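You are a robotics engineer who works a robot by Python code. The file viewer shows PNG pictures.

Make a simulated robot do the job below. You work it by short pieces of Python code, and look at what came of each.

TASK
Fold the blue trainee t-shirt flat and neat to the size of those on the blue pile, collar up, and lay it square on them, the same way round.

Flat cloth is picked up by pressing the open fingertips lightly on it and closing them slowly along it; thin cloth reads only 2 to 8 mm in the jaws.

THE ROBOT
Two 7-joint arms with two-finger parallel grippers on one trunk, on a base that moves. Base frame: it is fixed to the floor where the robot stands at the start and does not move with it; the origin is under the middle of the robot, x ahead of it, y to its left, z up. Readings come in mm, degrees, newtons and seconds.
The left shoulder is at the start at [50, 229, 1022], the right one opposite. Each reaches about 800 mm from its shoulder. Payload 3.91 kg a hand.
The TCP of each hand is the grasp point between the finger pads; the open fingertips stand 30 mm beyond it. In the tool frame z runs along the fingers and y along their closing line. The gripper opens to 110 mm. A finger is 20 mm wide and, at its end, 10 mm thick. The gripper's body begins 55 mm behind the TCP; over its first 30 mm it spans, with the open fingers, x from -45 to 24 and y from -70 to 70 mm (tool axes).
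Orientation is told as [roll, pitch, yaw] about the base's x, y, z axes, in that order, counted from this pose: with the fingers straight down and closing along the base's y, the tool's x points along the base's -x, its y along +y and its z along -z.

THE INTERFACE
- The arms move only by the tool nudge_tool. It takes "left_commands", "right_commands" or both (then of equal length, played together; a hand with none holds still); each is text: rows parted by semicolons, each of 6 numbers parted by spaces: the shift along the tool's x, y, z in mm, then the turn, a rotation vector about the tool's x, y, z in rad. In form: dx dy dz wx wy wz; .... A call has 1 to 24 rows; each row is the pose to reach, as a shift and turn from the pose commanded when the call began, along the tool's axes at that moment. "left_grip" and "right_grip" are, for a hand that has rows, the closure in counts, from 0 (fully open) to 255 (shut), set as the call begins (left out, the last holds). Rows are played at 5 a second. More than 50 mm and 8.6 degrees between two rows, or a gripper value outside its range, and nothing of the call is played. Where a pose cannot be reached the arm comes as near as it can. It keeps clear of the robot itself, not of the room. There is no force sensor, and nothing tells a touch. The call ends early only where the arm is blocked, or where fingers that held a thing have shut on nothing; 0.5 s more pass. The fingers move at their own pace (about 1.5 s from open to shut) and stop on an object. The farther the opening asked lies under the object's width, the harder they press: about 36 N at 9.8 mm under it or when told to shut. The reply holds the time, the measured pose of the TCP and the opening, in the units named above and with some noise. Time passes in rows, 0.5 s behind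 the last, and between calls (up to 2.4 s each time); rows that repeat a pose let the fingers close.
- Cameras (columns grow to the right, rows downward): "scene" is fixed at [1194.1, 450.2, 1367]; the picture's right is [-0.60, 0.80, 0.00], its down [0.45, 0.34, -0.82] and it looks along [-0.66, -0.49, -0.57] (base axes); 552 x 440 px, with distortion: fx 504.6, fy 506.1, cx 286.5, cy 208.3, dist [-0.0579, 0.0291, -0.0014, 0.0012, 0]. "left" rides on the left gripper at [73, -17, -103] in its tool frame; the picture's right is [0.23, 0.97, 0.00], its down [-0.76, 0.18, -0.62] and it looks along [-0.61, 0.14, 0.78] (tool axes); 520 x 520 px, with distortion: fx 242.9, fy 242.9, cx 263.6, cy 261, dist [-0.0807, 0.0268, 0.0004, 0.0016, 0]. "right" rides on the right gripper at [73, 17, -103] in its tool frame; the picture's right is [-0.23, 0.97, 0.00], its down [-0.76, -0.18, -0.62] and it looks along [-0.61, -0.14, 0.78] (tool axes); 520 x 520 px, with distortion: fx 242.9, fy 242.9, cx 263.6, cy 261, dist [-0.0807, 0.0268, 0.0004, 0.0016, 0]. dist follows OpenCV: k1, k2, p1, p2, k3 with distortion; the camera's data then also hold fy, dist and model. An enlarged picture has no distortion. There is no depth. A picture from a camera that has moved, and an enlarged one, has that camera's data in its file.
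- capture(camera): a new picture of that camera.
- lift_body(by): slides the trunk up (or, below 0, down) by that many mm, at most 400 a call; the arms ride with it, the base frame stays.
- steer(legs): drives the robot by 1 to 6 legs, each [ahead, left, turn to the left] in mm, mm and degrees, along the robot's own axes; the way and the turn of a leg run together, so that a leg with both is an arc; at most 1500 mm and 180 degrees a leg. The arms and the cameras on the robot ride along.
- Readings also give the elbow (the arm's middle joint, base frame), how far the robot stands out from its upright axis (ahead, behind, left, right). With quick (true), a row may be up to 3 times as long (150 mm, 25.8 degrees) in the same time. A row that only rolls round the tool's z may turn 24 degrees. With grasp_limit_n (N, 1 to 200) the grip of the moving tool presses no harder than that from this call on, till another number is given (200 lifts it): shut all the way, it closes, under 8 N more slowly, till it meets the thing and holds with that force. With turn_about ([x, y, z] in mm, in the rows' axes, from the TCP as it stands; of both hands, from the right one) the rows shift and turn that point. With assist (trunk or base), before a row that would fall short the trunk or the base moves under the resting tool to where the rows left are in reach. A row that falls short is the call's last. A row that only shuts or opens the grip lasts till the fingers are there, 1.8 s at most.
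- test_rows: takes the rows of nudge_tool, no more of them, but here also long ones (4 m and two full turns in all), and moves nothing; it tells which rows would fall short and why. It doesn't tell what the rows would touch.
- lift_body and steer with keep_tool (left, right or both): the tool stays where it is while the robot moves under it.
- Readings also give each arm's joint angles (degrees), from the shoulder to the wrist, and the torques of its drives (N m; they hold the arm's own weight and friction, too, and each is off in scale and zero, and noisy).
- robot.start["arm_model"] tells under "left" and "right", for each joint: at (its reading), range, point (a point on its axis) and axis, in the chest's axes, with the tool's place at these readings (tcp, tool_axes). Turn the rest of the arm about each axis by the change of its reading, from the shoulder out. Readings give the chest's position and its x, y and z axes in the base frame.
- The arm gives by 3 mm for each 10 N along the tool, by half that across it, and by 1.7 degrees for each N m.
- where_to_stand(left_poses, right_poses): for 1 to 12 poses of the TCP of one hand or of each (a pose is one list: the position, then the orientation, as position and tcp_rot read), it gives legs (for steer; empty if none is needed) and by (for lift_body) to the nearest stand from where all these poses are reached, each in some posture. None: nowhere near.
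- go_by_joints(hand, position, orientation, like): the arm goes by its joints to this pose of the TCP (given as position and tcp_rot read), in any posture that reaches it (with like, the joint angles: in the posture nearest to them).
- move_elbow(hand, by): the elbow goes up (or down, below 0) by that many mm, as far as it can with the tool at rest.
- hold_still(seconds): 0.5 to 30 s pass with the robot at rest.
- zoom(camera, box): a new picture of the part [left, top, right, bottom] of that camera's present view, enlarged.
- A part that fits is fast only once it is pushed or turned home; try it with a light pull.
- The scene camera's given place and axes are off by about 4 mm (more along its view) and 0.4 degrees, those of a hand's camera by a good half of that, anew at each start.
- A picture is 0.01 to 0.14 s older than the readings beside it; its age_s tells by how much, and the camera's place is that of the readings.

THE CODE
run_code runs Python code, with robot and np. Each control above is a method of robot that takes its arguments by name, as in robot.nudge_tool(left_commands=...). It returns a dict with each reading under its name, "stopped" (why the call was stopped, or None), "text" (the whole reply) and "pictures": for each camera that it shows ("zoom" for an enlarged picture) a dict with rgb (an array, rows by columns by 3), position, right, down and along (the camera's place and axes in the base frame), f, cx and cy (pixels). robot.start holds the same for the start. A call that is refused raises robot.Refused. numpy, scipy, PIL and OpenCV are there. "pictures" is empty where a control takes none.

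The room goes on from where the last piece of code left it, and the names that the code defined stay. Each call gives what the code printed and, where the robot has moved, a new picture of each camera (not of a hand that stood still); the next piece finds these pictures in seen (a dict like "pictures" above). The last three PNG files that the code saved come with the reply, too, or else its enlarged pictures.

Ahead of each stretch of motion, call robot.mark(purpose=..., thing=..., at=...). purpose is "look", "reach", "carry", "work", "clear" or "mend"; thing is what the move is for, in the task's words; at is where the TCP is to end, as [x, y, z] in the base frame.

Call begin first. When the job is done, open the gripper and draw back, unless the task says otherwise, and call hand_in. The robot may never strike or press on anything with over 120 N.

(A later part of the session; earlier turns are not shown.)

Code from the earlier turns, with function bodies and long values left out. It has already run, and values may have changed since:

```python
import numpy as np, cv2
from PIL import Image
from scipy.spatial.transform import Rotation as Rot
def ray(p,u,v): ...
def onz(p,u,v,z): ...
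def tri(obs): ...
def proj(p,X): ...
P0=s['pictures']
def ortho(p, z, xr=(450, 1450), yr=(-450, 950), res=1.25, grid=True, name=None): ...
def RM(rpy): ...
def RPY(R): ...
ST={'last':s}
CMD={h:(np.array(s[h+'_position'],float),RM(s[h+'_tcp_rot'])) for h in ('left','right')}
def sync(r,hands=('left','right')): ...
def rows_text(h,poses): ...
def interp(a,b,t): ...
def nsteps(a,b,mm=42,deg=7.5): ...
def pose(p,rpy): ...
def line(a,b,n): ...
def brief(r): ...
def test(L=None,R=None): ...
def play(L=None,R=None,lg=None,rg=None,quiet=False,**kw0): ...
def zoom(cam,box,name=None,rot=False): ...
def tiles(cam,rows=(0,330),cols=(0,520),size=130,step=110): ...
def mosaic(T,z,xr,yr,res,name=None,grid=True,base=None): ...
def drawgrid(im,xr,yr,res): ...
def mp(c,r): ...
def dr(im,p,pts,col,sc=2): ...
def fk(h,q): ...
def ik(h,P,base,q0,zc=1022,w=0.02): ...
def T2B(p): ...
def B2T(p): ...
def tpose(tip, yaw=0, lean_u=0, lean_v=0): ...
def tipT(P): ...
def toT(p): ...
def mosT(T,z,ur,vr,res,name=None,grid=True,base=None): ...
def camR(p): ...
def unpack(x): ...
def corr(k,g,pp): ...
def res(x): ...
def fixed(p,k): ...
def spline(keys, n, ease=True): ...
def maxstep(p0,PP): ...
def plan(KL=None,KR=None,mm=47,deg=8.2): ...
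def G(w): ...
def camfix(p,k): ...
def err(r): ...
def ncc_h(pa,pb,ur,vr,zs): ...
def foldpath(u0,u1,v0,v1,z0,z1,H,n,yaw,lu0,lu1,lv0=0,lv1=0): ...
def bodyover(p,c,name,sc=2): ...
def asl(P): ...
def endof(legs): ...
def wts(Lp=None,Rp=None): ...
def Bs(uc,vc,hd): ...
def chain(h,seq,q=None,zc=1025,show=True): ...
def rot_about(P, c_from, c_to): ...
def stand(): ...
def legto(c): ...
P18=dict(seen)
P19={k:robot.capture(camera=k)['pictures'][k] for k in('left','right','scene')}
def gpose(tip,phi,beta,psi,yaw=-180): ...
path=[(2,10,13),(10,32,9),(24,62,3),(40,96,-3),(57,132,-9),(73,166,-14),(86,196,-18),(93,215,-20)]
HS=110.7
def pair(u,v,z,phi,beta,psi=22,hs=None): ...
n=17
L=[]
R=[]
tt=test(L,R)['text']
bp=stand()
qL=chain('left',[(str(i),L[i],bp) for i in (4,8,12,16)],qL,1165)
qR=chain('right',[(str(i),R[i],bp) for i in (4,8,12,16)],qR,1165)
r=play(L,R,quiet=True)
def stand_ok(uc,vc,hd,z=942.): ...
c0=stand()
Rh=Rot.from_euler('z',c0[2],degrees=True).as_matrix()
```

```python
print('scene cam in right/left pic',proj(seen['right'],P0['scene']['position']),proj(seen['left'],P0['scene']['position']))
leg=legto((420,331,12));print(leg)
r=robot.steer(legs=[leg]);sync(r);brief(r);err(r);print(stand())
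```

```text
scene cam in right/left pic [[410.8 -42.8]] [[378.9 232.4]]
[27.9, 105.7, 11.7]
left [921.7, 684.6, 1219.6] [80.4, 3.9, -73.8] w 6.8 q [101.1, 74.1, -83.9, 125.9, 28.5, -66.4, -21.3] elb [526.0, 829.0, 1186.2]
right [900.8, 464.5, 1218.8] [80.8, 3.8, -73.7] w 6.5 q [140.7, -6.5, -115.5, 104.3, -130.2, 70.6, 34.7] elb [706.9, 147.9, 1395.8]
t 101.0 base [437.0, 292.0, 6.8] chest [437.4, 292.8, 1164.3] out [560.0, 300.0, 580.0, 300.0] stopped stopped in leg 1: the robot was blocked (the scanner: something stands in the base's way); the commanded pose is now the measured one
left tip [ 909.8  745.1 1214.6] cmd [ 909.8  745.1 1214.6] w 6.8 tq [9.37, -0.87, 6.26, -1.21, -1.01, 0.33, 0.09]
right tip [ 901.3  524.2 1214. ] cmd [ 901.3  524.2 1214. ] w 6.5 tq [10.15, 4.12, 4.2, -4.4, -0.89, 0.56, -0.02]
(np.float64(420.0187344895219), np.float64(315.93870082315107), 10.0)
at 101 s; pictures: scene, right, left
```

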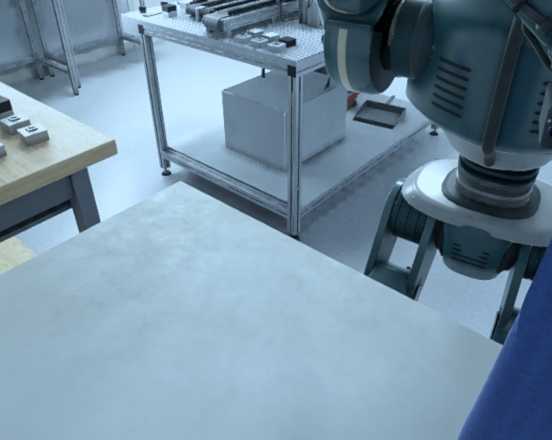

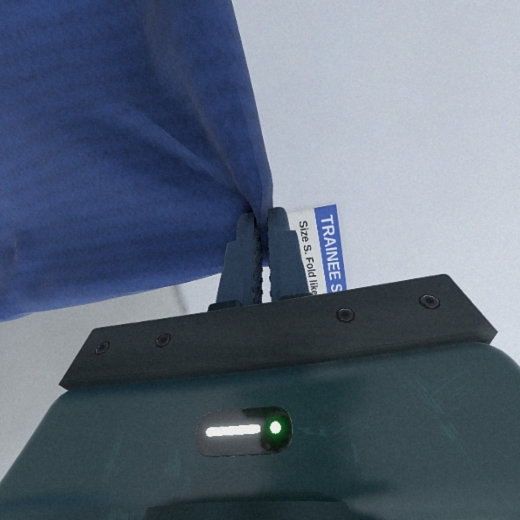

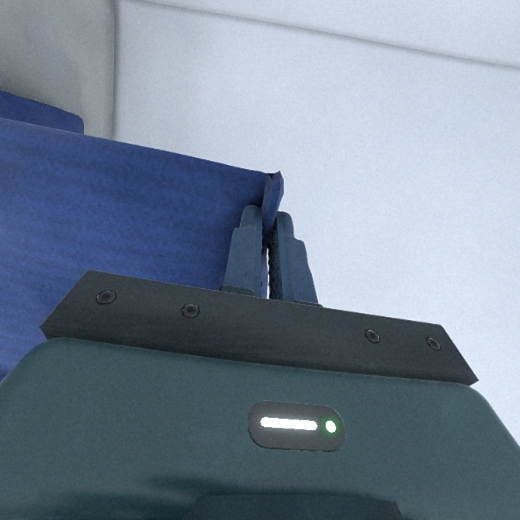

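```python
P21=dict(seen)
ims=[]
for p,z in ((P18['left'],832),(P18['right'],829),(P19['left'],830),(P21['left'],826)):
    ims.append(drawgrid(mosT([p],z,(820,1250),(500,860),1.0),(820,1250),(500,860),1.0))
Image.fromarray(np.hstack(ims)).save('c.png')
for zz in (1175,1200,1215):
  for vc in (660,682):
    for u in range(1140,1230,10):
        a,c=pair(u,vc,zz,90,-88)
        t=test(line(CMD['left'],a,8),line(CMD['right'],c,8))['text']
        if 'every row' not in t: print(zz,vc,'max',u-10,t[:110]);break
a,c=pair(872,682,850,90,-68);print(test(line(CMD['left'],a,10),line(CMD['right'],c,10))['text'])
```

```text
1175 660 max 1200 right hand would fall short: row 8 (row 8: joint 2 at its end (1 is at the shoulder); short by 7.0 mm and 0.0 
1175 682 max 1180 right hand would fall short: row 8 (row 8: joint 2 at its end (1 is at the shoulder); short by 6.0 mm and 0.0 
1200 660 max 1200 right hand would fall short: row 8 (row 8: joint 2 at its end (1 is at the shoulder); short by 8.0 mm and 0.0 
1200 682 max 1180 right hand would fall short: row 8 (row 8: joint 2 at its end (1 is at the shoulder); short by 8.0 mm and 0.0 
1215 660 max 1200 right hand would fall short: row 8 (row 8: joint 2 at its end (1 is at the shoulder); short by 10.0 mm and 0.0
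1215 682 max 1180 right hand would fall short: row 8 (row 8: joint 2 at its end (1 is at the shoulder); short by 9.0 mm and 0.0 
every row is in reach
at 101 s; pictures: scene, c.png
```

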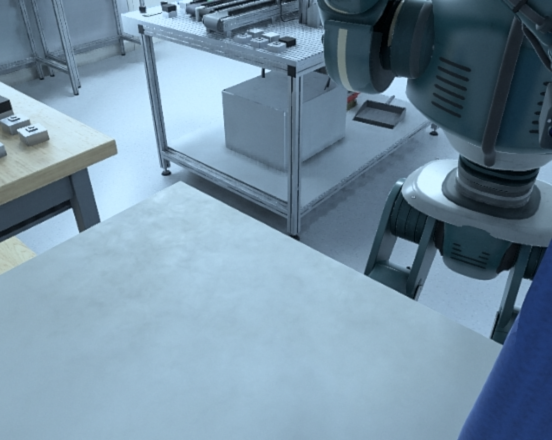

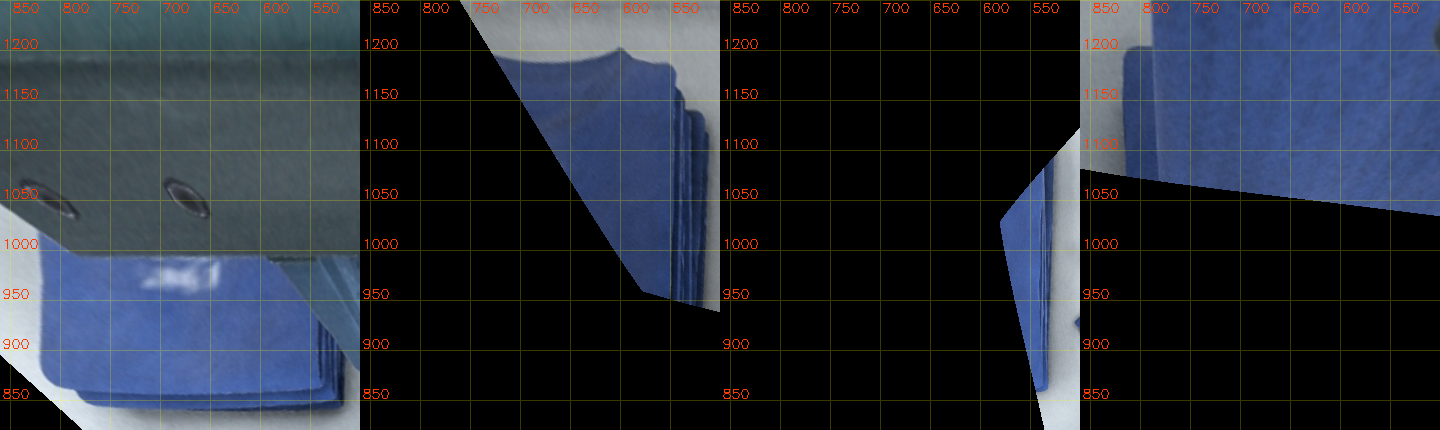

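```python
def simchain(rows,start,Lc=334,damp=0.5,tau=0.1,mu=0.8,off=6,T_after=0.8,top=833):
    N=24;ds=Lc/N;dt=0.002
    x=np.stack([np.full(N+1,start[0]+off),start[1]-ds*np.arange(N+1)],1).astype(float);v=np.zeros_like(x)
    tt=np.arange(len(rows)+1)*0.2;RR=np.vstack([start,rows]).astype(float)
    a=RR[0].copy();b=RR[0].copy();log=[]
    def ground(u): return np.where((u>850)&(u<1195),top-np.clip((u-1100)/95,0,1)*8,782.)
    for k in range(int((tt[-1]+T_after)/dt)):
        t=k*dt;ts=np.floor(t*10)/10
        aim=np.array([np.interp(ts,tt,RR[:,0]),np.interp(ts,tt,RR[:,1])])
        a+=(aim-a)*dt/tau;b+=(a-b)*dt/tau
        v[:,1]-=9810*dt;v*=1-damp*dt
        p=x+v*dt;p[0]=b+[off,0];lam=np.zeros(N+1)
        for it in range(12):
            for par in (0,1):
                i=np.arange(par,N,2);d=p[i+1]-p[i];l=np.linalg.norm(d,axis=1)[:,None];c=d*(l-ds)/l
                w0=np.where(i==0,0,.5)[:,None];p[i]+=c*w0;p[i+1]-=c*(1-w0)
            gz=ground(p[:,0]);pen=np.clip(gz-p[:,1],0,None);pen[0]=0;pen=np.minimum(pen,1.0)
            p[:,1]+=pen;lam+=pen
            dx=p[:,0]-x[:,0];p[:,0]-=np.sign(dx)*np.minimum(np.abs(dx),mu*pen)
        v=(p-x)/dt;x=p
        if k%50==0: log.append((t,x.copy(),lam[-1]>0))
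    return log
def drawsim(log,name=None):
    im=np.full((520,560,3),255,np.uint8);f=lambda P:np.stack([P[:,0]-780,1280-P[:,1]],1).round().astype(np.int32)
    cv2.rectangle(im,(70,1280-833),(415,1280-782),(180,180,255),-1);cv2.line(im,(545,0),(545,520),(0,0,0));cv2.line(im,(433,400),(433,520),(0,160,0))
    for i,(t,x,c) in enumerate(log): cv2.polylines(im,[f(x)],False,(int(255*i/len(log)),0,int(255*(1-i/len(log)))),1)
    return im
st=(905,1214)
opts={}
opts['A']=[(925,1214),(960,1214),(1005,1213),(1052,1212),(1099,1211),(1146,1209),(1190,1200),(1160,1166),(1126,1134),(1092,1102),(1058,1070),(1025,1036),(993,1000),(963,964),(937,928),(914,895),(896,870),(885,855),(882,850)]
opts['B']=[(935,1214),(1010,1214),(1100,1212),(1190,1205),(1178,1165),(1135,1128),(1097,1096),(1060,1064),(1025,1031),(993,997),(963,962),(937,928),(914,895),(896,870),(885,855),(882,850)]
opts['C']=[(920,1214),(950,1214),(995,1214),(1050,1213),(1118,1211),(1190,1203),(1165,1163),(1128,1130),(1092,1099),(1058,1067),(1025,1034),(993,999),(963,963),(937,928),(914,895),(896,870),(885,855),(882,850)]
ims=[]
for k,rows in opts.items():
    for damp,tau in ((0.3,0.1),(2.0,0.1)):
        log=simchain(rows,st,damp=damp,tau=tau)
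        print(k,damp,'max tip',round(max(l[1][-1,0] for l in log)),'max hand',round(max(l[1][0,0] for l in log)),'final tip',log[-1][1][-1].round())
        ims.append(drawsim(log))
Image.fromarray(np.vstack([np.hstack(ims[0::2]),np.hstack(ims[1::2])])).save('sim.png')
```

```text
A 0.3 max tip 1232 max hand 1175 final tip [1180.  826.]
A 2.0 max tip 1220 max hand 1175 final tip [1193.  825.]
B 0.3 max tip 1299 max hand 1175 final tip [976. 833.]
B 2.0 max tip 1272 max hand 1175 final tip [1082.  833.]
C 0.3 max tip 1252 max hand 1173 final tip [1177.  826.]
C 2.0 max tip 1241 max hand 1173 final tip [1100.  833.]
at 101 s; pictures: sim.png
```

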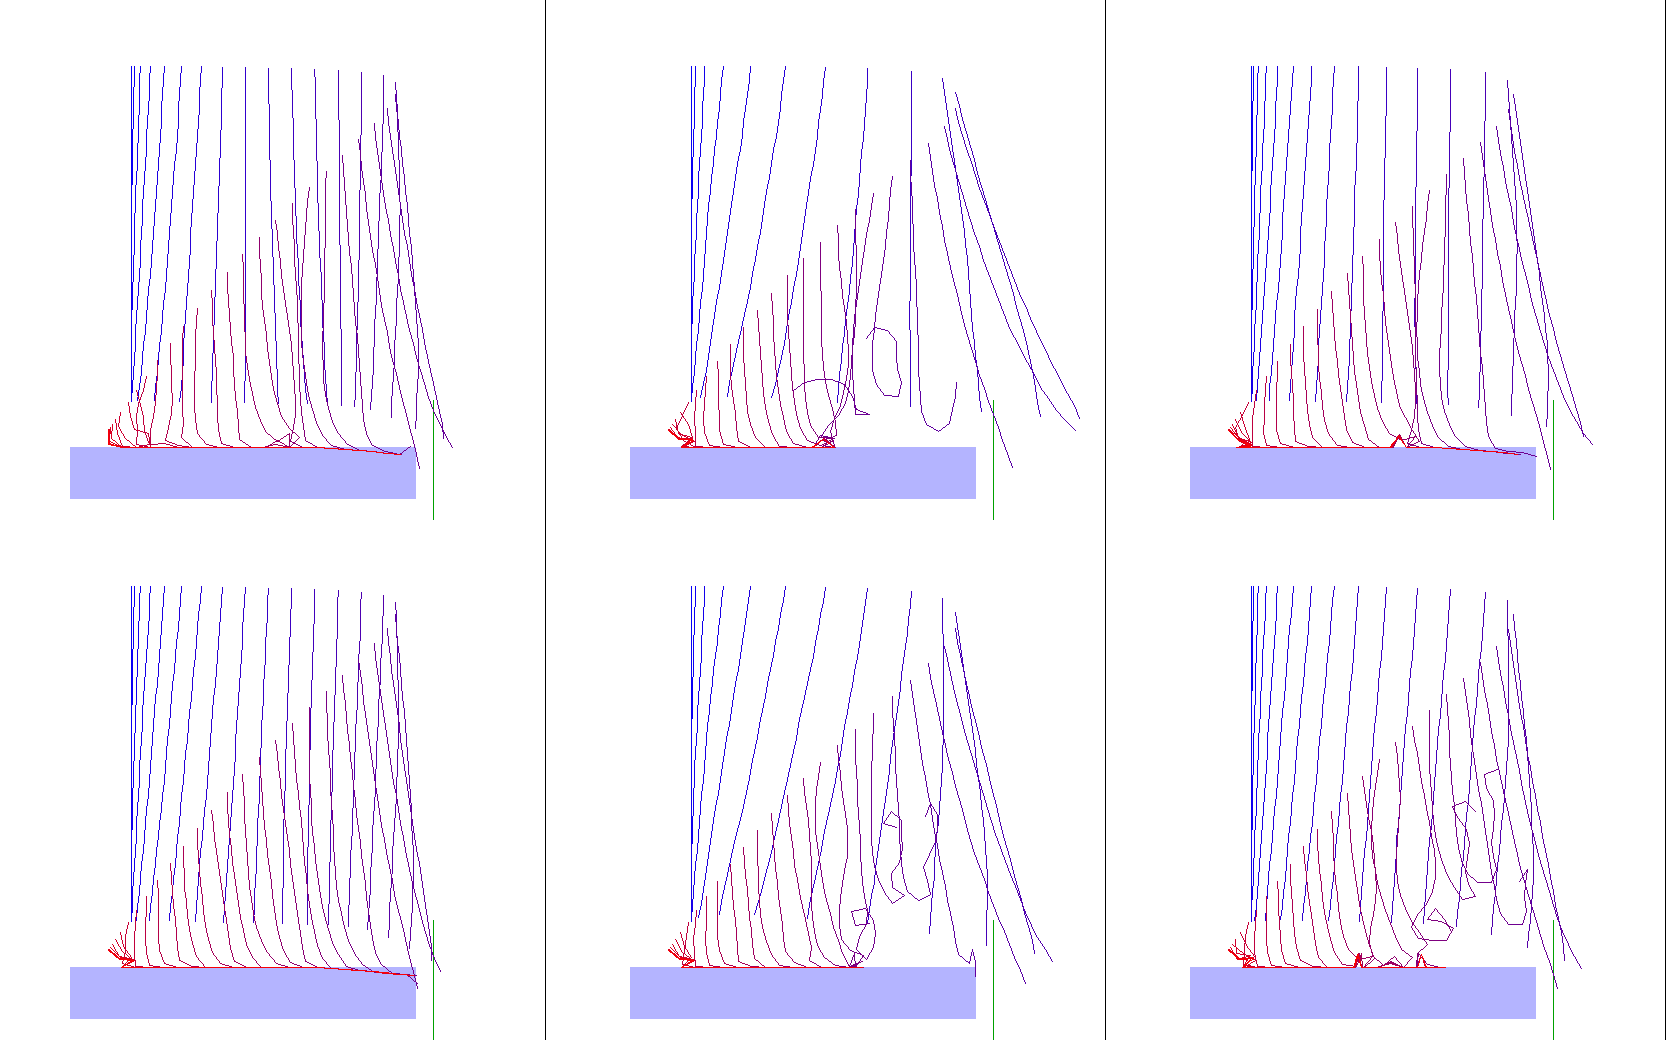

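```python
def simchain(rows,start,Lc=334,damp=0.5,tau=0.1,mu=0.7,off=6,T_after=0.8,far=1197):
    N=20;ds=Lc/N;dt=0.001
    x=np.stack([np.full(N+1,start[0]+off),start[1]-ds*np.arange(N+1)],1).astype(float);v=np.zeros_like(x)
    tt=np.arange(len(rows)+1)*0.2;RR=np.vstack([start,rows]).astype(float)
    a=RR[0].copy();b=RR[0].copy();log=[]
    I=[np.arange(0,N,2),np.arange(1,N,2)];W=[np.where(i==0,0,.5)[:,None] for i in I]
    kb=9810*14**3/ds**4
    for k in range(int((tt[-1]+T_after)/dt)):
        t=k*dt;ts=np.floor(t*10)/10
        aim=np.array([np.interp(ts,tt,RR[:,0]),np.interp(ts,tt,RR[:,1])])
        a+=(aim-a)*dt/tau;b+=(a-b)*dt/tau
        c2=(x[2:]-2*x[1:-1]+x[:-2])+0.01*(v[2:]-2*v[1:-1]+v[:-2]);F=np.zeros_like(x);F[2:]-=c2;F[1:-1]+=2*c2;F[:-2]-=c2
        v+=kb*F*dt;v[:,1]-=9810*dt;v*=1-damp*dt
        p=x+v*dt;p[0]=b+[off,0]
        for it in range(5):
            for i,w0 in zip(I,W):
                d=p[i+1]-p[i];l=np.sqrt((d*d).sum(1))[:,None];c=d*(l-ds)/l
                p[i]+=c*w0;p[i+1]-=c*(1-w0)
        # rounded box
        top=836-np.clip((p[:,0]-1100)/95,0,1)*9;rr=12
        q=np.stack([np.clip(p[:,0],850+rr,far-rr),np.minimum(p[:,1],top-rr)],1);d=p-q;l=np.sqrt((d*d).sum(1))+1e-9
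        pen=np.clip(rr-l,0,None);pen[0]=0;nn=d/l[:,None];p+=nn*pen[:,None]
        tg=np.stack([nn[:,1],-nn[:,0]],1);dx=((p-x)*tg).sum(1);p-=tg*(np.sign(dx)*np.minimum(np.abs(dx),mu*pen))[:,None]
        p[:,1]=np.maximum(p[:,1],783)
        v=(p-x)/dt;x=p
        if k%100==0: log.append((t,x.copy(),0))
    return log
tail=[(1075,1040),(1040,1010),(1006,980),(974,950),(945,921),(920,894),(900,872),(887,857),(882,850)]
opts={}
opts['A']=[(925,1214),(960,1214),(1005,1213),(1052,1212),(1099,1210),(1146,1204),(1190,1188),(1186,1143),(1150,1112),(1112,1078)]+tail
opts['B']=[(920,1214),(950,1214),(995,1214),(1050,1212),(1118,1206),(1190,1190),(1186,1140),(1150,1105),(1112,1072)]+tail
opts['C']=[(925,1214),(965,1214),(1025,1213),(1105,1208),(1190,1192),(1188,1140),(1150,1105),(1112,1072)]+tail
ims=[]
for k,rows in opts.items():
    for damp,tau in ((0.3,0.07),(2.5,0.12)):
        log=simchain(rows,st,damp=damp,tau=tau)
        print(k,damp,'max tip',round(max(l[1][-1,0] for l in log)),'max hand',round(max(l[1][0,0] for l in log)),'final tip',log[-1][1][-1].round())
        ims.append(drawsim(log))
Image.fromarray(np.vstack([np.hstack(ims[0::2]),np.hstack(ims[1::2])])).save('sim.png')
```

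```text
A 0.3 max tip 1248 max hand 1191 final tip [1200.  798.]
A 2.5 max tip 1217 max hand 1183 final tip [1201.  798.]
B 0.3 max tip 1265 max hand 1190 final tip [1200.  798.]
B 2.5 max tip 1230 max hand 1179 final tip [1201.  798.]
C 0.3 max tip 1287 max hand 1191 final tip [1200.  798.]
C 2.5 max tip 1240 max hand 1178 final tip [1201.  798.]
at 101 s; pictures: sim.png
```

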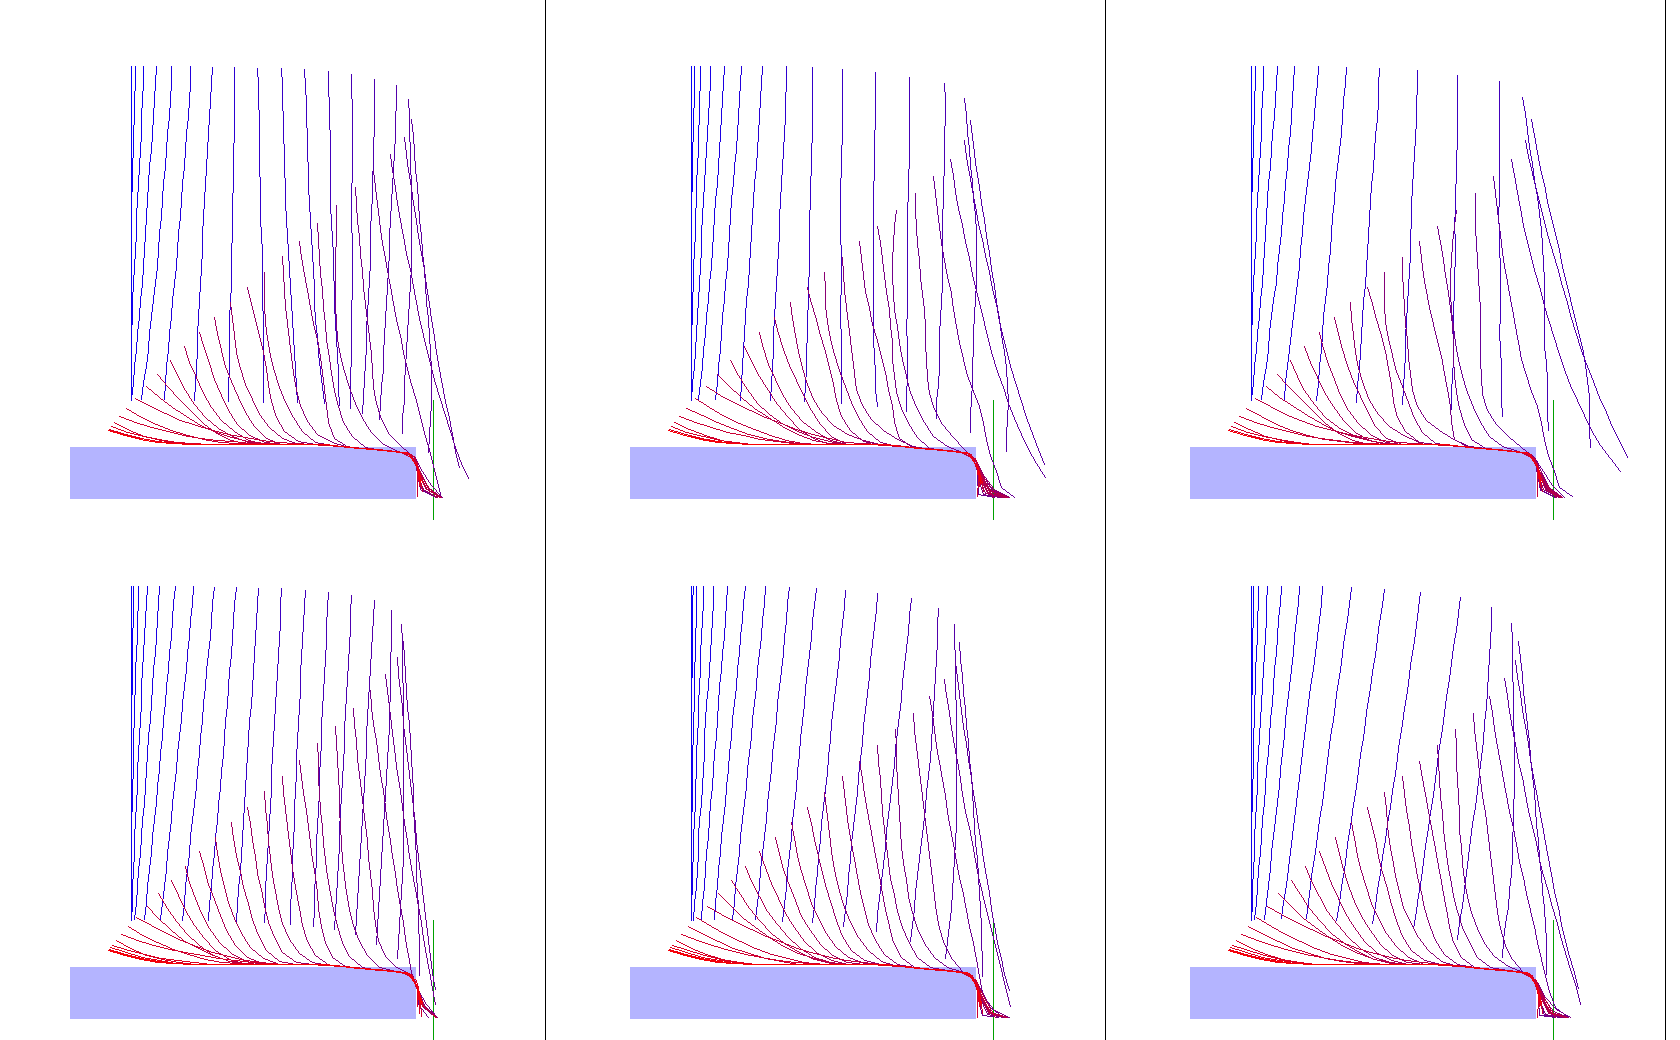

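```python
rows=[(920,1214,645,-81,23),(950,1214,660,-83,25),(995,1214,673,-85,27),(1050,1212,680,-87,29),(1118,1206,681,-88,31),(1188,1190,681,-88,32),(1185,1140,681,-87,32),(1150,1105,681,-85,30),(1112,1072,681,-83,28),
      (1075,1040,681,-81,26),(1040,1010,681,-79,24),(1006,980,681,-77,23),(975,950,681,-75,22),(947,921,681,-73,22),(924,895,681,-71,22),(906,874,681,-70,22),(895,860,681,-69,22),(891,855,681,-68,22)]
L=[];R=[]
for i,(u,z,v,b,ps) in enumerate(rows):
    phi=min(90,88.6+0.7*i)
    L.append(pair(u,v,z,phi,b,22)[0]);R.append(pair(u,v,z,phi,b,ps)[1])
print(maxstep(CMD['left'],L),maxstep(CMD['right'],R))
print(test(L,R)['text'])
qR=chain('right',[(str(i),R[i],stand()) for i in range(3,18,1)],np.array(ST['last']['right_joint angles']),1164)
qL=chain('left',[(str(i),L[i],stand()) for i in (4,5,6,7,10,14,17)],np.array(ST['last']['left_joint angles']),1164)
```

```text
(np.float64(71.80529228406493), np.float64(2.11895026951726)) (np.float64(72.07535640915492), np.float64(3.357729323847807))
every row is in reach
right 3 [ 124.   -8. -127.   75. -153.   46.   32.] 0.0 [ 754.  201. 1326.]
right 4 [ 116.   -9. -129.   57. -158.   32.   31.] 0.0 [ 772.  212. 1285.]
right 5 [ 101.  -19. -136.   20. -146.   11.   18.] 0.1 [ 771.  261. 1206.]
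right 6 [  99.  -20. -145.   24. -162.   14.   43.] 0.7 [ 772.  262. 1194.]
right 7 [ 106.  -17. -145.   44. -162.   28.   48.] 1.6 [ 773.  251. 1227.]
right 8 [ 108.  -17. -144.   57. -161.   38.   50.] 0.0 [ 770.  249. 1240.]
right 9 [ 109.  -18. -143.   65. -158.   46.   50.] 0.0 [ 766.  255. 1243.]
right 10 [ 108.  -20. -142.   71. -155.   53.   51.] 0.0 [ 761.  264. 1240.]
right 11 [ 106.  -21. -140.   75. -155.   59.   51.] 0.0 [ 761.  268. 1229.]
right 12 [ 102.  -21. -137.   78. -155.   65.   50.] 0.0 [ 765.  270. 1209.]
right 13 [  98.  -21. -136.   80. -157.   69.   49.] 0.0 [ 767.  271. 1188.]
right 14 [  93.  -21. -134.   80. -159.   72.   49.] 0.0 [ 768.  271. 1166.]
right 15 [  89.  -21. -134.   80. -161.   74.   48.] 0.0 [ 767.  271. 1145.]
right 16 [  87.  -21. -133.   80. -162.   75.   48.] 1.4 [ 766.  271. 1134.]
right 17 [  86.  -21. -133.   80. -162.   75.   48.] 0.8 [ 766.  271. 1131.]
left 4 [ 93.  44. -85.  74.  10. -42. -13.] 0.0 [ 627.  790. 1176.]
left 5 [ 92.  28. -85.  46.   9. -30. -14.] 0.0 [ 685.  727. 1173.]
left 6 [ 86.  29. -84.  47.   2. -30.  -7.] 0.0 [ 681.  731. 1148.]
left 7 [ 83.  38. -85.  62.  -0. -37.  -5.] 0.0 [ 652.  765. 1134.]
left 10 [ 73.  56. -87.  91.  -6. -48.   1.] 0.0 [ 568.  823. 1109.]
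left 14 [ 61.  67. -93. 107. -17. -54.  11.] 0.0 [ 499.  845. 1095.]
left 17 [ 56.  69. -95. 108. -21. -55.  15.] 0.0 [ 486.  846. 1090.]
at 101 s; pictures: scene
```

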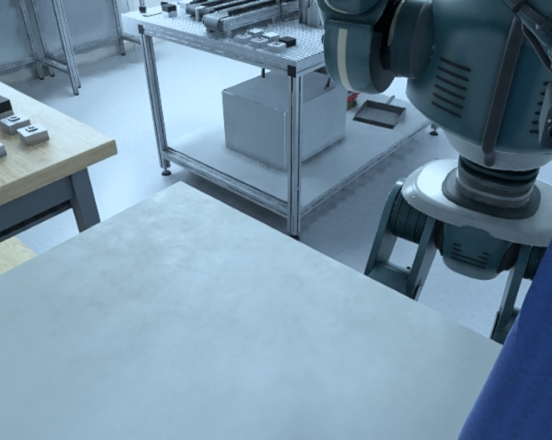

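```python
rows=[(920,1214,645,-79,23),(950,1214,660,-78,24),(995,1214,672,-77,26),(1048,1212,678,-76,27),(1114,1206,680,-76,29),(1183,1190,680,-76,30),(1180,1140,680,-74,30),(1148,1105,681,-72,29),(1112,1072,681,-70,28),
      (1075,1040,681,-68,27),(1040,1010,681,-67,26),(1006,980,681,-66,25),(975,950,681,-65,24),(947,921,681,-64,24),(924,895,681,-63,24),(906,874,681,-62,24),(895,860,681,-62,24),(891,855,681,-62,24)]
L=[];R=[]
for i,(u,z,v,b,ps) in enumerate(rows):
    phi=min(90,88.6+0.7*i)
    L.append(pair(u,v,z,phi,b,22)[0]);R.append(pair(u,v,z,phi,b,ps)[1])
print(maxstep(CMD['left'],L),maxstep(CMD['right'],R))
print(test(L,R)['text'])
qR=chain('right',[(str(i),R[i],stand()) for i in range(0,18,1)],np.array(ST['last']['right_joint angles']),1164)
qL=chain('left',[(str(i),L[i],stand()) for i in (4,5,6,7,10,14,17)],np.array(ST['last']['left_joint angles']),1164)
```

```text
(np.float64(70.830784267859), np.float64(2.0000000000000036)) (np.float64(71.09003909372872), np.float64(2.8676727854322754))
every row is in reach
right 0 [ 139.   -6. -116.  101. -131.   66.   33.] 0.0 [ 705.  185. 1389.]
right 1 [ 136.   -6. -118.   94. -133.   60.   29.] 0.0 [ 718.  189. 1376.]
right 2 [ 131.   -6. -120.   85. -135.   51.   25.] 0.0 [ 735.  189. 1358.]
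right 3 [ 126.   -7. -123.   72. -133.   42.   19.] 0.0 [ 750.  197. 1334.]
right 4 [ 118.   -9. -125.   54. -128.   29.    8.] 0.0 [ 766.  213. 1296.]
right 5 [  99.  -21. -104.   11. -104.   20.  -50.] 0.6 [ 762.  275. 1203.]
right 6 [  97.  -17. -110.   21. -117.   20.  -30.] 0.0 [ 776.  255. 1192.]
right 7 [  97.   -9. -108.   42. -142.   29.   -5.] 0.0 [ 794.  218. 1195.]
right 8 [  96.   -5. -107.   55. -150.   38.    5.] 0.0 [ 802.  200. 1190.]
right 9 [  94.   -4. -107.   65. -154.   46.   11.] 0.0 [ 805.  191. 1182.]
right 10 [  92.   -3. -108.   72. -158.   53.   16.] 0.0 [ 806.  190. 1171.]
right 11 [  90.   -4. -109.   77. -161.   59.   20.] 0.0 [ 805.  193. 1157.]
right 12 [  89.   -6. -113.   80. -162.   64.   26.] 0.0 [ 801.  203. 1150.]
right 13 [  89.   -9. -118.   82. -162.   66.   33.] 0.0 [ 796.  216. 1149.]
right 14 [  88.  -12. -122.   83. -162.   68.   38.] 0.0 [ 791.  229. 1144.]
right 15 [  87.  -14. -125.   83. -162.   69.   41.] 0.0 [ 785.  238. 1137.]
right 16 [  86.  -16. -128.   83. -162.   70.   44.] 0.0 [ 780.  248. 1133.]
right 17 [  86.  -16. -128.   83. -162.   70.   45.] 0.0 [ 778.  251. 1132.]
left 4 [ 98.  43. -87.  71.  32. -47. -33.] 0.0 [ 630.  784. 1200.]
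left 5 [ 96.  27. -87.  43.  36. -35. -40.] 0.0 [ 688.  720. 1197.]
left 6 [ 92.  28. -88.  46.  32. -35. -36.] 0.0 [ 684.  727. 1176.]
left 7 [ 89.  36. -88.  60.  27. -40. -30.] 0.0 [ 658.  761. 1162.]
left 10 [ 80.  55. -90.  91.  16. -50. -17.] 0.0 [ 576.  822. 1131.]
left 14 [ 66.  68. -95. 108.  -3. -53.  -1.] 0.0 [ 503.  847. 1107.]
left 17 [ 61.  69. -97. 109. -10. -54.   6.] 0.0 [ 489.  848. 1099.]
at 101 s; pictures: scene
```

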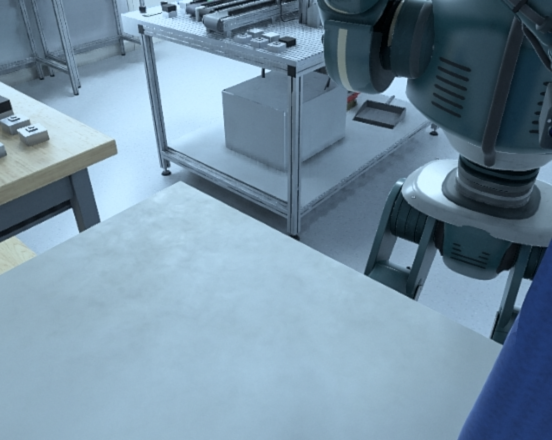

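```python
rows=[(920,1214,645,-80,23),(950,1214,660,-80,24),(996,1214,672,-80,26),(1052,1212,678,-80,27),(1118,1205,680,-80,29),(1180,1188,680,-80,30),(1177,1141,680,-78,30),(1147,1106,681,-74,29),(1112,1073,681,-71,28),
      (1075,1040,681,-68,27),(1040,1010,681,-67,26),(1006,980,681,-66,25),(975,950,681,-65,24),(947,921,681,-64,24),(924,895,681,-63,24),(906,874,681,-62,24),(895,860,681,-62,24),(891,855,681,-62,24)]
L=[];R=[]
for i,(u,z,v,b,ps) in enumerate(rows):
    phi=min(90,88.6+0.7*i)
    L.append(pair(u,v,z,phi,b,22)[0]);R.append(pair(u,v,z,phi,b,ps)[1])
tt=test(L,R)['text'];print(tt)
if 'every row' in tt:
    robot.mark(purpose='carry',thing='folded blue t-shirt, lay it on the blue pile',at=list(L[-1][0].round()))
    t0=ST['last']['t']
    r=play(L,R,quick=True);err(r);print(r['t']-t0)
```

```text
every row is in reach
left [908.8, 729.9, 869.7] [64.1, 10.0, -73.7] w 6.8 q [60.8, 69.3, -97.1, 109.1, -10.9, -53.7, 6.3] elb [535.9, 819.9, 1099.9]
right [896.3, 508.5, 867.8] [64.2, 11.0, -71.9] w 6.1 q [83.4, -14.5, -125.6, 83.1, -164.6, 71.4, 42.2] elb [793.8, 199.1, 1119.0]
t 105.3 base [437.0, 292.0, 6.8] chest [437.4, 292.4, 1165.1] out [550.0, 300.0, 580.0, 300.0] stopped None
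left tip [891.3 790.6 856.8] cmd [891.  791.7 855. ] w 6.8 tq [7.39, 4.61, 3.95, 1.53, 0.0, -0.2, -0.14]
right tip [890.8 569.9 855. ] cmd [891.  570.3 855. ] w 6.1 tq [11.78, -2.11, 5.81, 0.31, -0.52, 0.25, 0.02]
4.299999999999997
at 105 s; pictures: scene, right, left
```

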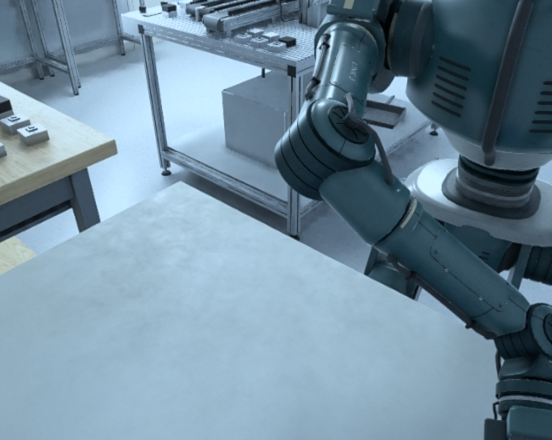

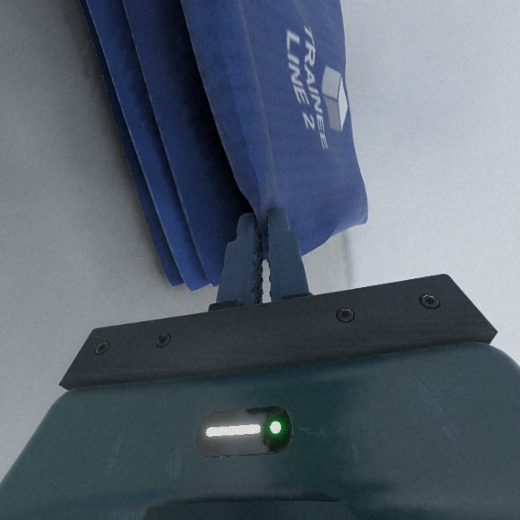

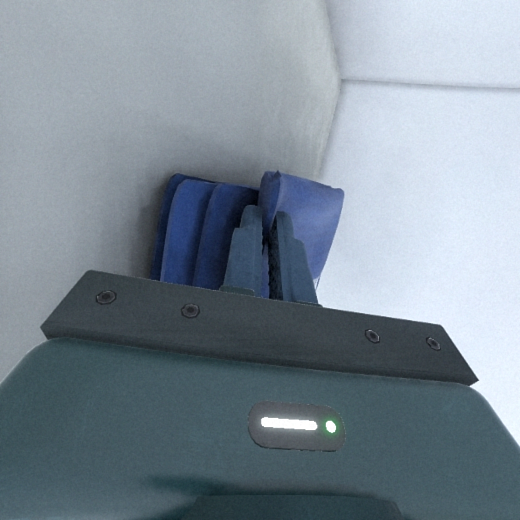

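```python
P22=dict(seen)
def upright(T,name,f=700,W=1100,H=700,look=None):
    # re-render tiles from a level virtual camera at the same place
    o=np.array(T[0]['position']);a=np.array(look,float)-o;a/=np.linalg.norm(a)
    rr=np.cross(a,[0,0,1.]);rr/=np.linalg.norm(rr);dd=np.cross(a,rr)
    vc=dict(position=o,right=rr,down=dd,along=a,f=f,cx=W/2,cy=H/2)
    U,V=np.meshgrid(np.arange(W),np.arange(H));P=o+100*(a+((U.ravel()-W/2)/f)[:,None]*rr+((V.ravel()-H/2)/f)[:,None]*dd)
    acc=np.zeros((H,W,3));ws=np.zeros((H,W))
    for p in T:
        uv=proj(p,P).astype(np.float32);u=uv[:,0].reshape(H,W);v=uv[:,1].reshape(H,W);h,w=p['rgb'].shape[:2]
        wt=np.clip(np.minimum(np.minimum(u,w-1-u),np.minimum(v,h-1-v)),0,40)
        if wt.max()>0: acc+=cv2.remap(np.ascontiguousarray(p['rgb']),u,v,cv2.INTER_LINEAR)*wt[...,None];ws+=wt
    vc['rgb']=(acc/np.maximum(ws,1e-9)[...,None]).astype(np.uint8)
    if name: Image.fromarray(vc['rgb']).save(name)
    return vc
TL=tiles('left',rows=(130,330),cols=(120,400),size=110,step=90);TR=tiles('right',rows=(0,330),cols=(50,420),size=120,step=100)
vl=upright(TL,'vl.png',f=900,look=T2B([900,790,845]));vr=upright(TR,'vr.png',f=750,look=T2B([900,620,845]))
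print(B2T(vl['position']),B2T(vr['position']))
```

```text
[749.5 809.2 910.6] [764.9 584.5 941.6]
at 105 s; pictures: vl.png, vr.png
```

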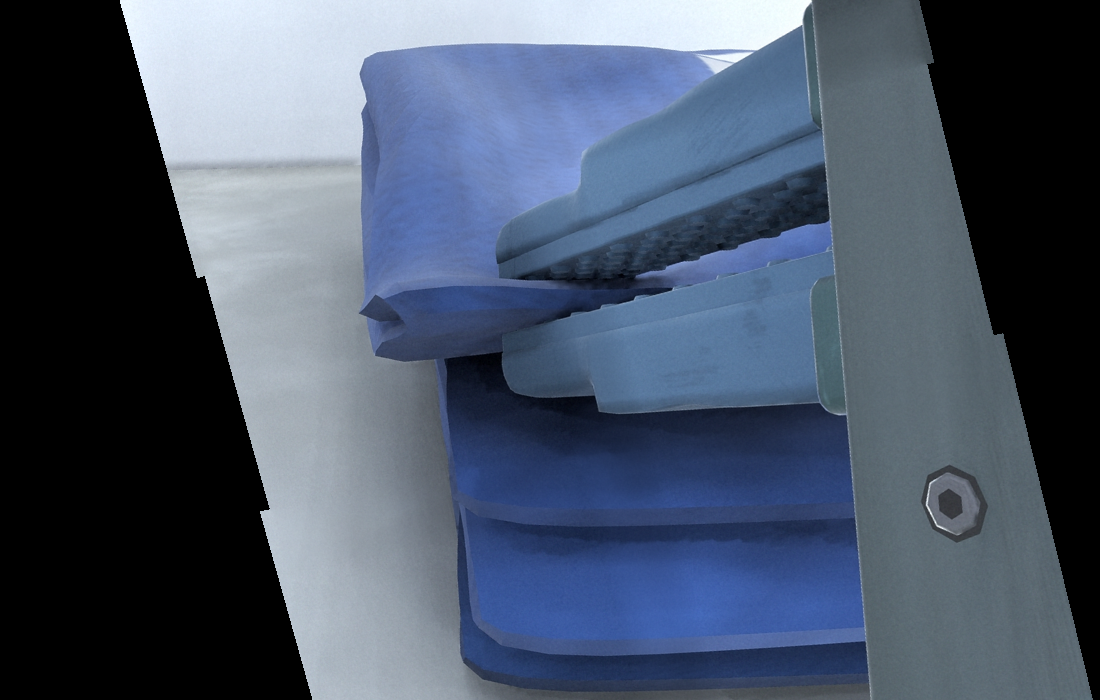

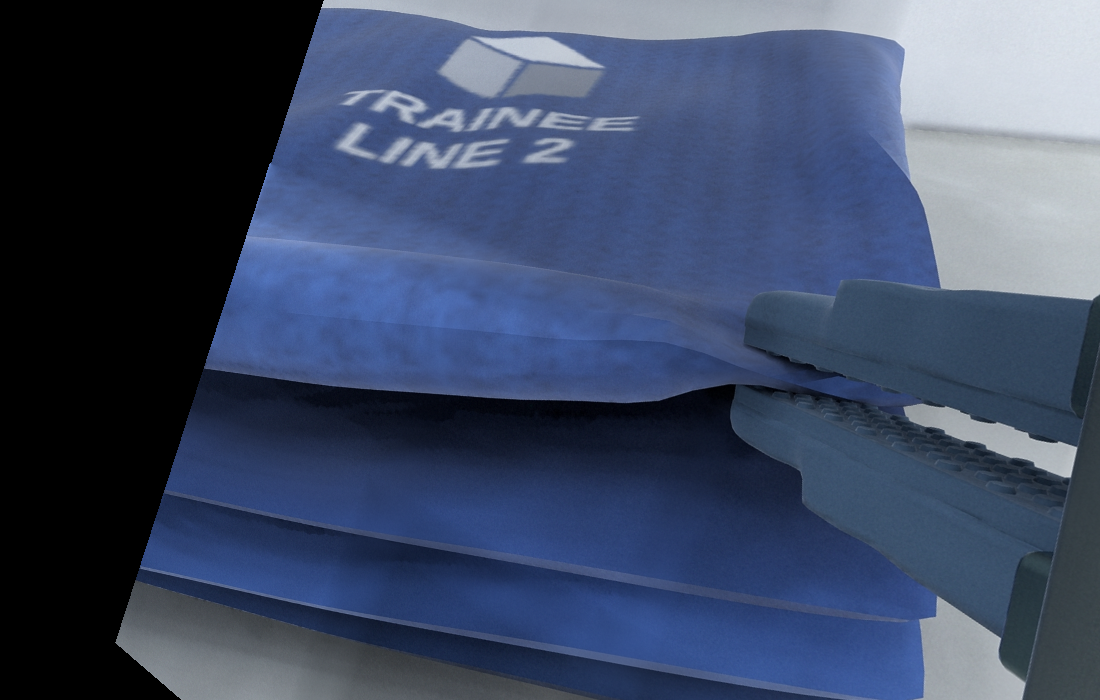

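```python
for nm,vc,pt,z in (('L packet corner',vl,(361,313),855),('L packet low corner',vl,(378,356),845),('L pile top corner',vl,(455,497),828),('L pile edge',vl,(700,520),828),('L pile left edge',vl,(438,362),828),('L pile 2 edge',vl,(700,650),812),
                   ('L packet left edge mid',vl,(361,200),852),('L far hump',vl,(365,58),870),
                   ('R nose mid',vr,(210,335),850),('R nose',vr,(550,375),850),('R packet corner',vr,(912,406),853),('R pile corner',vr,(935,616),828),('R pile edge',vr,(170,493),828),('R packet right edge',vr,(940,285),848),('R far',vr,(903,47),860),('R pile right edge',vr,(905,410),828)):
    print(nm,B2T(onz(vc,*pt,z)))
print('logo corner',tri([(vl,700,53),(vr,472,37)]),B2T(tri([(vl,700,53),(vr,472,37)])[0]))
```

```text
L packet corner [897.1 823.1 855. ]
L packet low corner [901.2 821.2 845. ]
L pile top corner [879.3 808.7 828. ]
L pile edge [867.6 769.8 828. ]
L pile left edge [935.5 810.8 828. ]
L pile 2 edge [855.9 772.1 812. ]
L packet left edge mid [990.4 829.3 852. ]
L far hump [1185.7  838.5  870. ]
R nose mid [879.5 692.4 850. ]
R nose [884.3 615.9 850. ]
R packet corner [888.2 546.7 853. ]
R pile corner [861.4 539.8 828. ]
R pile edge [852.9 689.6 828. ]
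R packet right edge [948.4 531.5 848. ]
R far [1157.5  519.6  860. ]
R pile right edge [920.9 537.9 828. ]
logo corner (array([1131.6,  645. ,  873.2]), [5.8, 5.8]) [1093.8  707.1  873.2]
at 105 s; pictures: none, as the robot has not moved
```

```python
L=[];R=[]
for u,v in ((886,680),(878,679),(871,678),(868,678)):
    L.append(pair(u,v,857,90,-62,22)[0]);R.append(pair(u+1,v,853,90,-60,24)[1])
tt=test(L,R)['text'];print(tt)
if 'every row' in tt:
    r=play(L,R,quiet=True);err(r)
    TL=tiles('left',rows=(130,330),cols=(120,400),size=110,step=90);TR=tiles('right',rows=(0,330),cols=(50,420),size=120,step=100)
    vl=upright(TL,'vl.png',f=900,look=T2B([880,790,845]));vr=upright(TR,'vr.png',f=750,look=T2B([880,620,855]))
```

```text
every row is in reach
left tip [867.7 787.7 857.4] cmd [868.  788.7 857. ] w 6.8 tq [6.68, 4.87, 4.27, 1.42, -0.15, -0.27, -0.09]
right tip [869.  567.3 853.2] cmd [869.  567.3 853. ] w 6.1 tq [10.53, -2.91, 5.76, 0.08, -0.65, 0.3, 0.13]
at 107 s; pictures: scene, right, left, vl.png, vr.png
```

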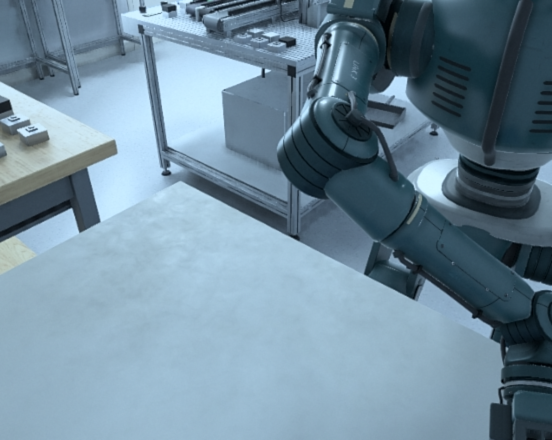

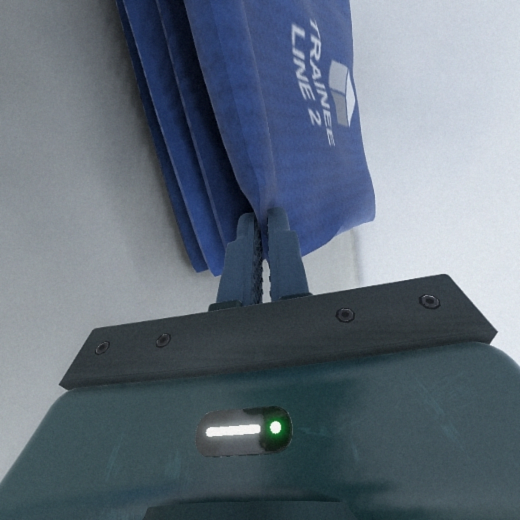

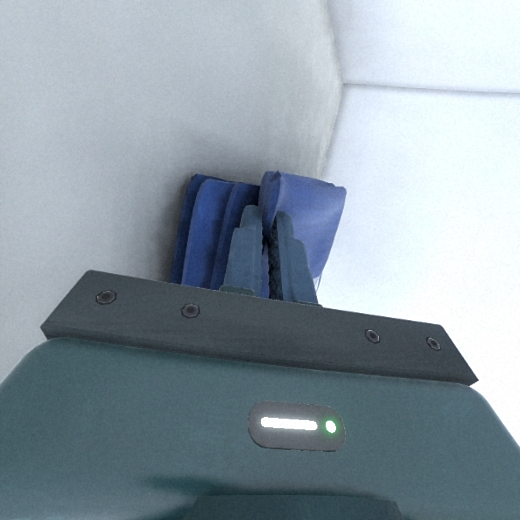

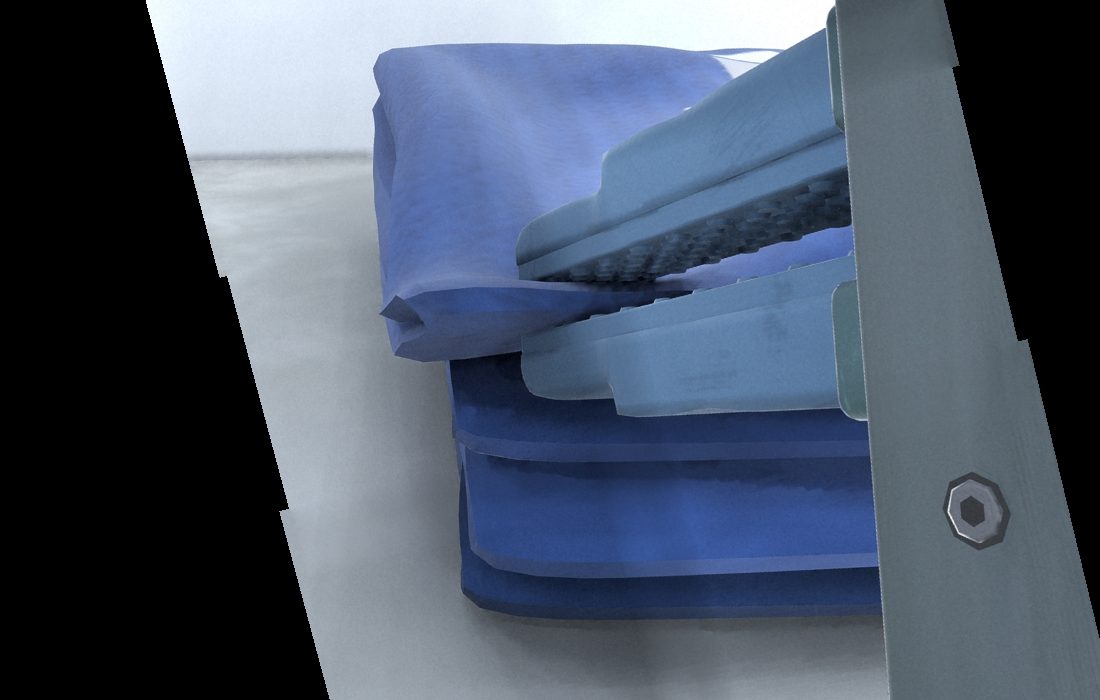

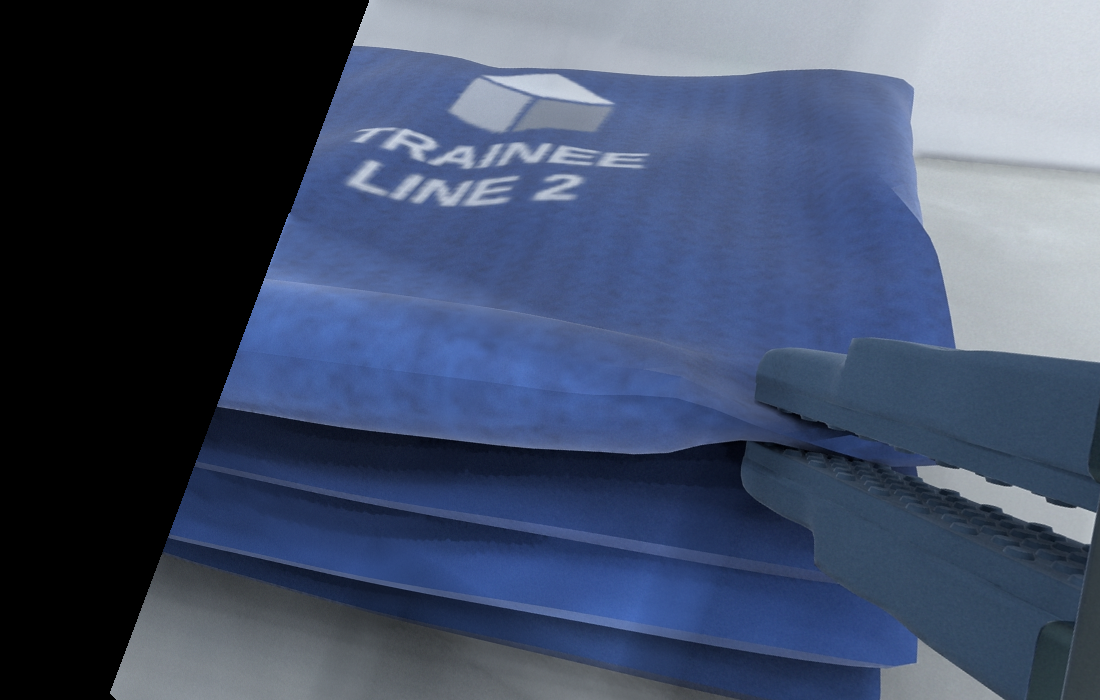

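```python
for nm,vc,pt,z in (('L packet corner',vl,(380,314),855),('L pile edge',vl,(700,455),828),('L pile corner',vl,(455,437),828),('R nose mid',vr,(225,370),850),('R packet corner',vr,(920,467),853),('R pile edge',vr,(197,466),828)):
    print(nm,B2T(onz(vc,*pt,z)))
robot.mark(purpose='clear',thing='folded blue t-shirt on the blue pile',at=list(gpose([880,790,1120],90,-25,10)[0].round()))
def sidepair(u,vL,vR,zL,zR,b,psL,psR): return gpose([u,vL,zL],90,b,psL),gpose([u,vR,zR],90,b,psR)
K=[(867,788,567,861,857,-62,22,24),(860,786,564,863,859,-62,22,24),(842,780,557,866,862,-61,22,24),(822,773,549,876,872,-59,22,24),(812,768,540,908,905,-54,21,23),
   (818,764,530,950,948,-48,19,22),(835,762,522,992,990,-42,17,21),(858,762,516,1030,1028,-36,15,20),(884,762,512,1062,1060,-31,13,19),(905,762,510,1085,1083,-27,12,18),(914,762,510,1094,1092,-25,12,18)]
L=[sidepair(*k)[0] for k in K];R=[sidepair(*k)[1] for k in K]
print(maxstep(CMD['left'],L),maxstep(CMD['right'],R))
tt=test(L,R)['text'];print(tt)
if 'every row' in tt:
    r=play(L,R,G(20),G(20));err(r)
```

```text
L packet corner [875.9 820.4 855. ]
L pile edge [867.6 763.4 828. ]
L pile corner [879.1 808.4 828. ]
R nose mid [859.6 689.8 850. ]
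R packet corner [863.4 545.6 853. ]
R pile edge [850.3 696.5 828. ]
(np.float64(48.2037591670499), np.float64(6.324266269575515)) (np.float64(48.667853453812825), np.float64(6.082687397527075))
every row is in reach
left [941.7, 703.7, 1120.8] [25.6, 10.8, -88.2] w 19.7 q [98.0, 58.1, -78.1, 94.6, 73.8, -91.1, -63.4] elb [606.9, 797.9, 1193.0]
right [928.2, 449.4, 1118.2] [26.3, 16.4, -85.2] w 20.1 q [105.4, 5.4, -87.3, 84.2, -99.5, 76.8, -2.5] elb [812.1, 98.0, 1247.9]
t 109.4 base [437.0, 292.0, 6.8] chest [437.5, 292.8, 1164.1] out [580.0, 300.0, 550.0, 300.0] stopped None
left tip [ 913.4  761.3 1094.2] cmd [ 914.  762. 1094.] w 19.7 tq [12.01, -0.22, 6.25, 0.24, -0.47, 0.38, 0.02]
right tip [ 913.8  509.9 1092.4] cmd [ 914.  510. 1092.] w 20.1 tq [13.46, 0.14, 6.72, -1.02, -0.49, -0.39, 0.15]
at 109 s; pictures: scene, right, left
```

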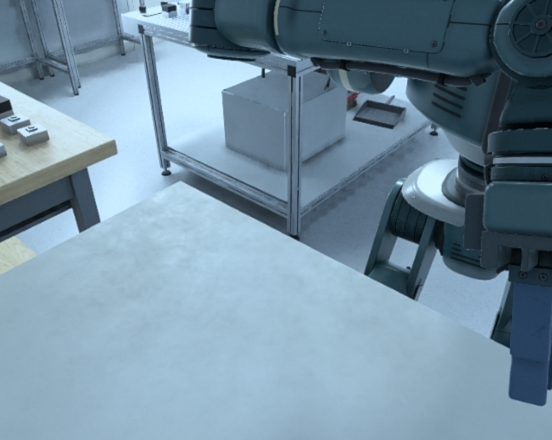

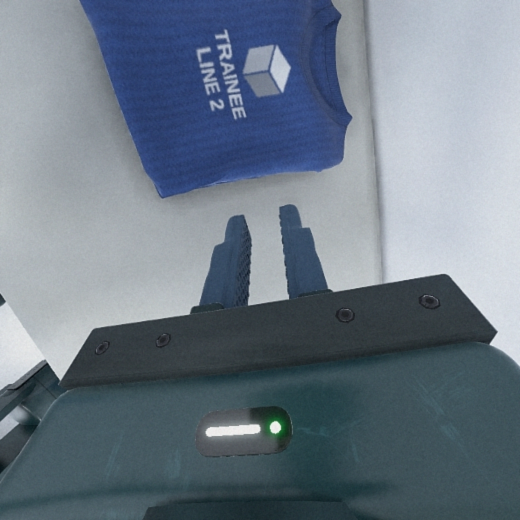

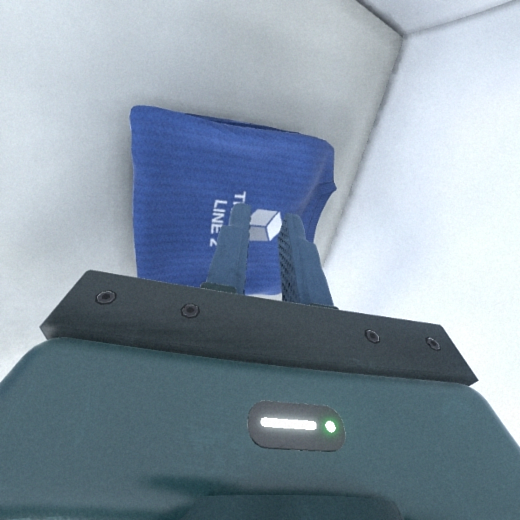

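```python
P23=dict(seen)
TL=tiles('left',rows=(80,330),cols=(100,380),size=110,step=90);TR=tiles('right',rows=(0,240),cols=(60,400),size=110,step=90)
ur,vr_=(800,1280),(480,880)
a=mosT(TL,850,ur,vr_,0.6);b=mosT(TR,850,ur,vr_,0.6)
Image.fromarray(np.hstack([drawgrid(a,ur,vr_,0.6),drawgrid(b,ur,vr_,0.6)])).save('c.png')
vl=upright(TL,'vl.png',f=950,W=1000,H=900,look=T2B([1000,690,850]));vr=upright(TR,'vr.png',f=950,W=1000,H=900,look=T2B([1000,660,850]))
print(B2T(vl['position']),B2T(vr['position']))
```

```text
[ 835.7  805.2 1217.3] [ 865.4  539.3 1235.1]
at 109 s; pictures: c.png, vl.png, vr.png
```

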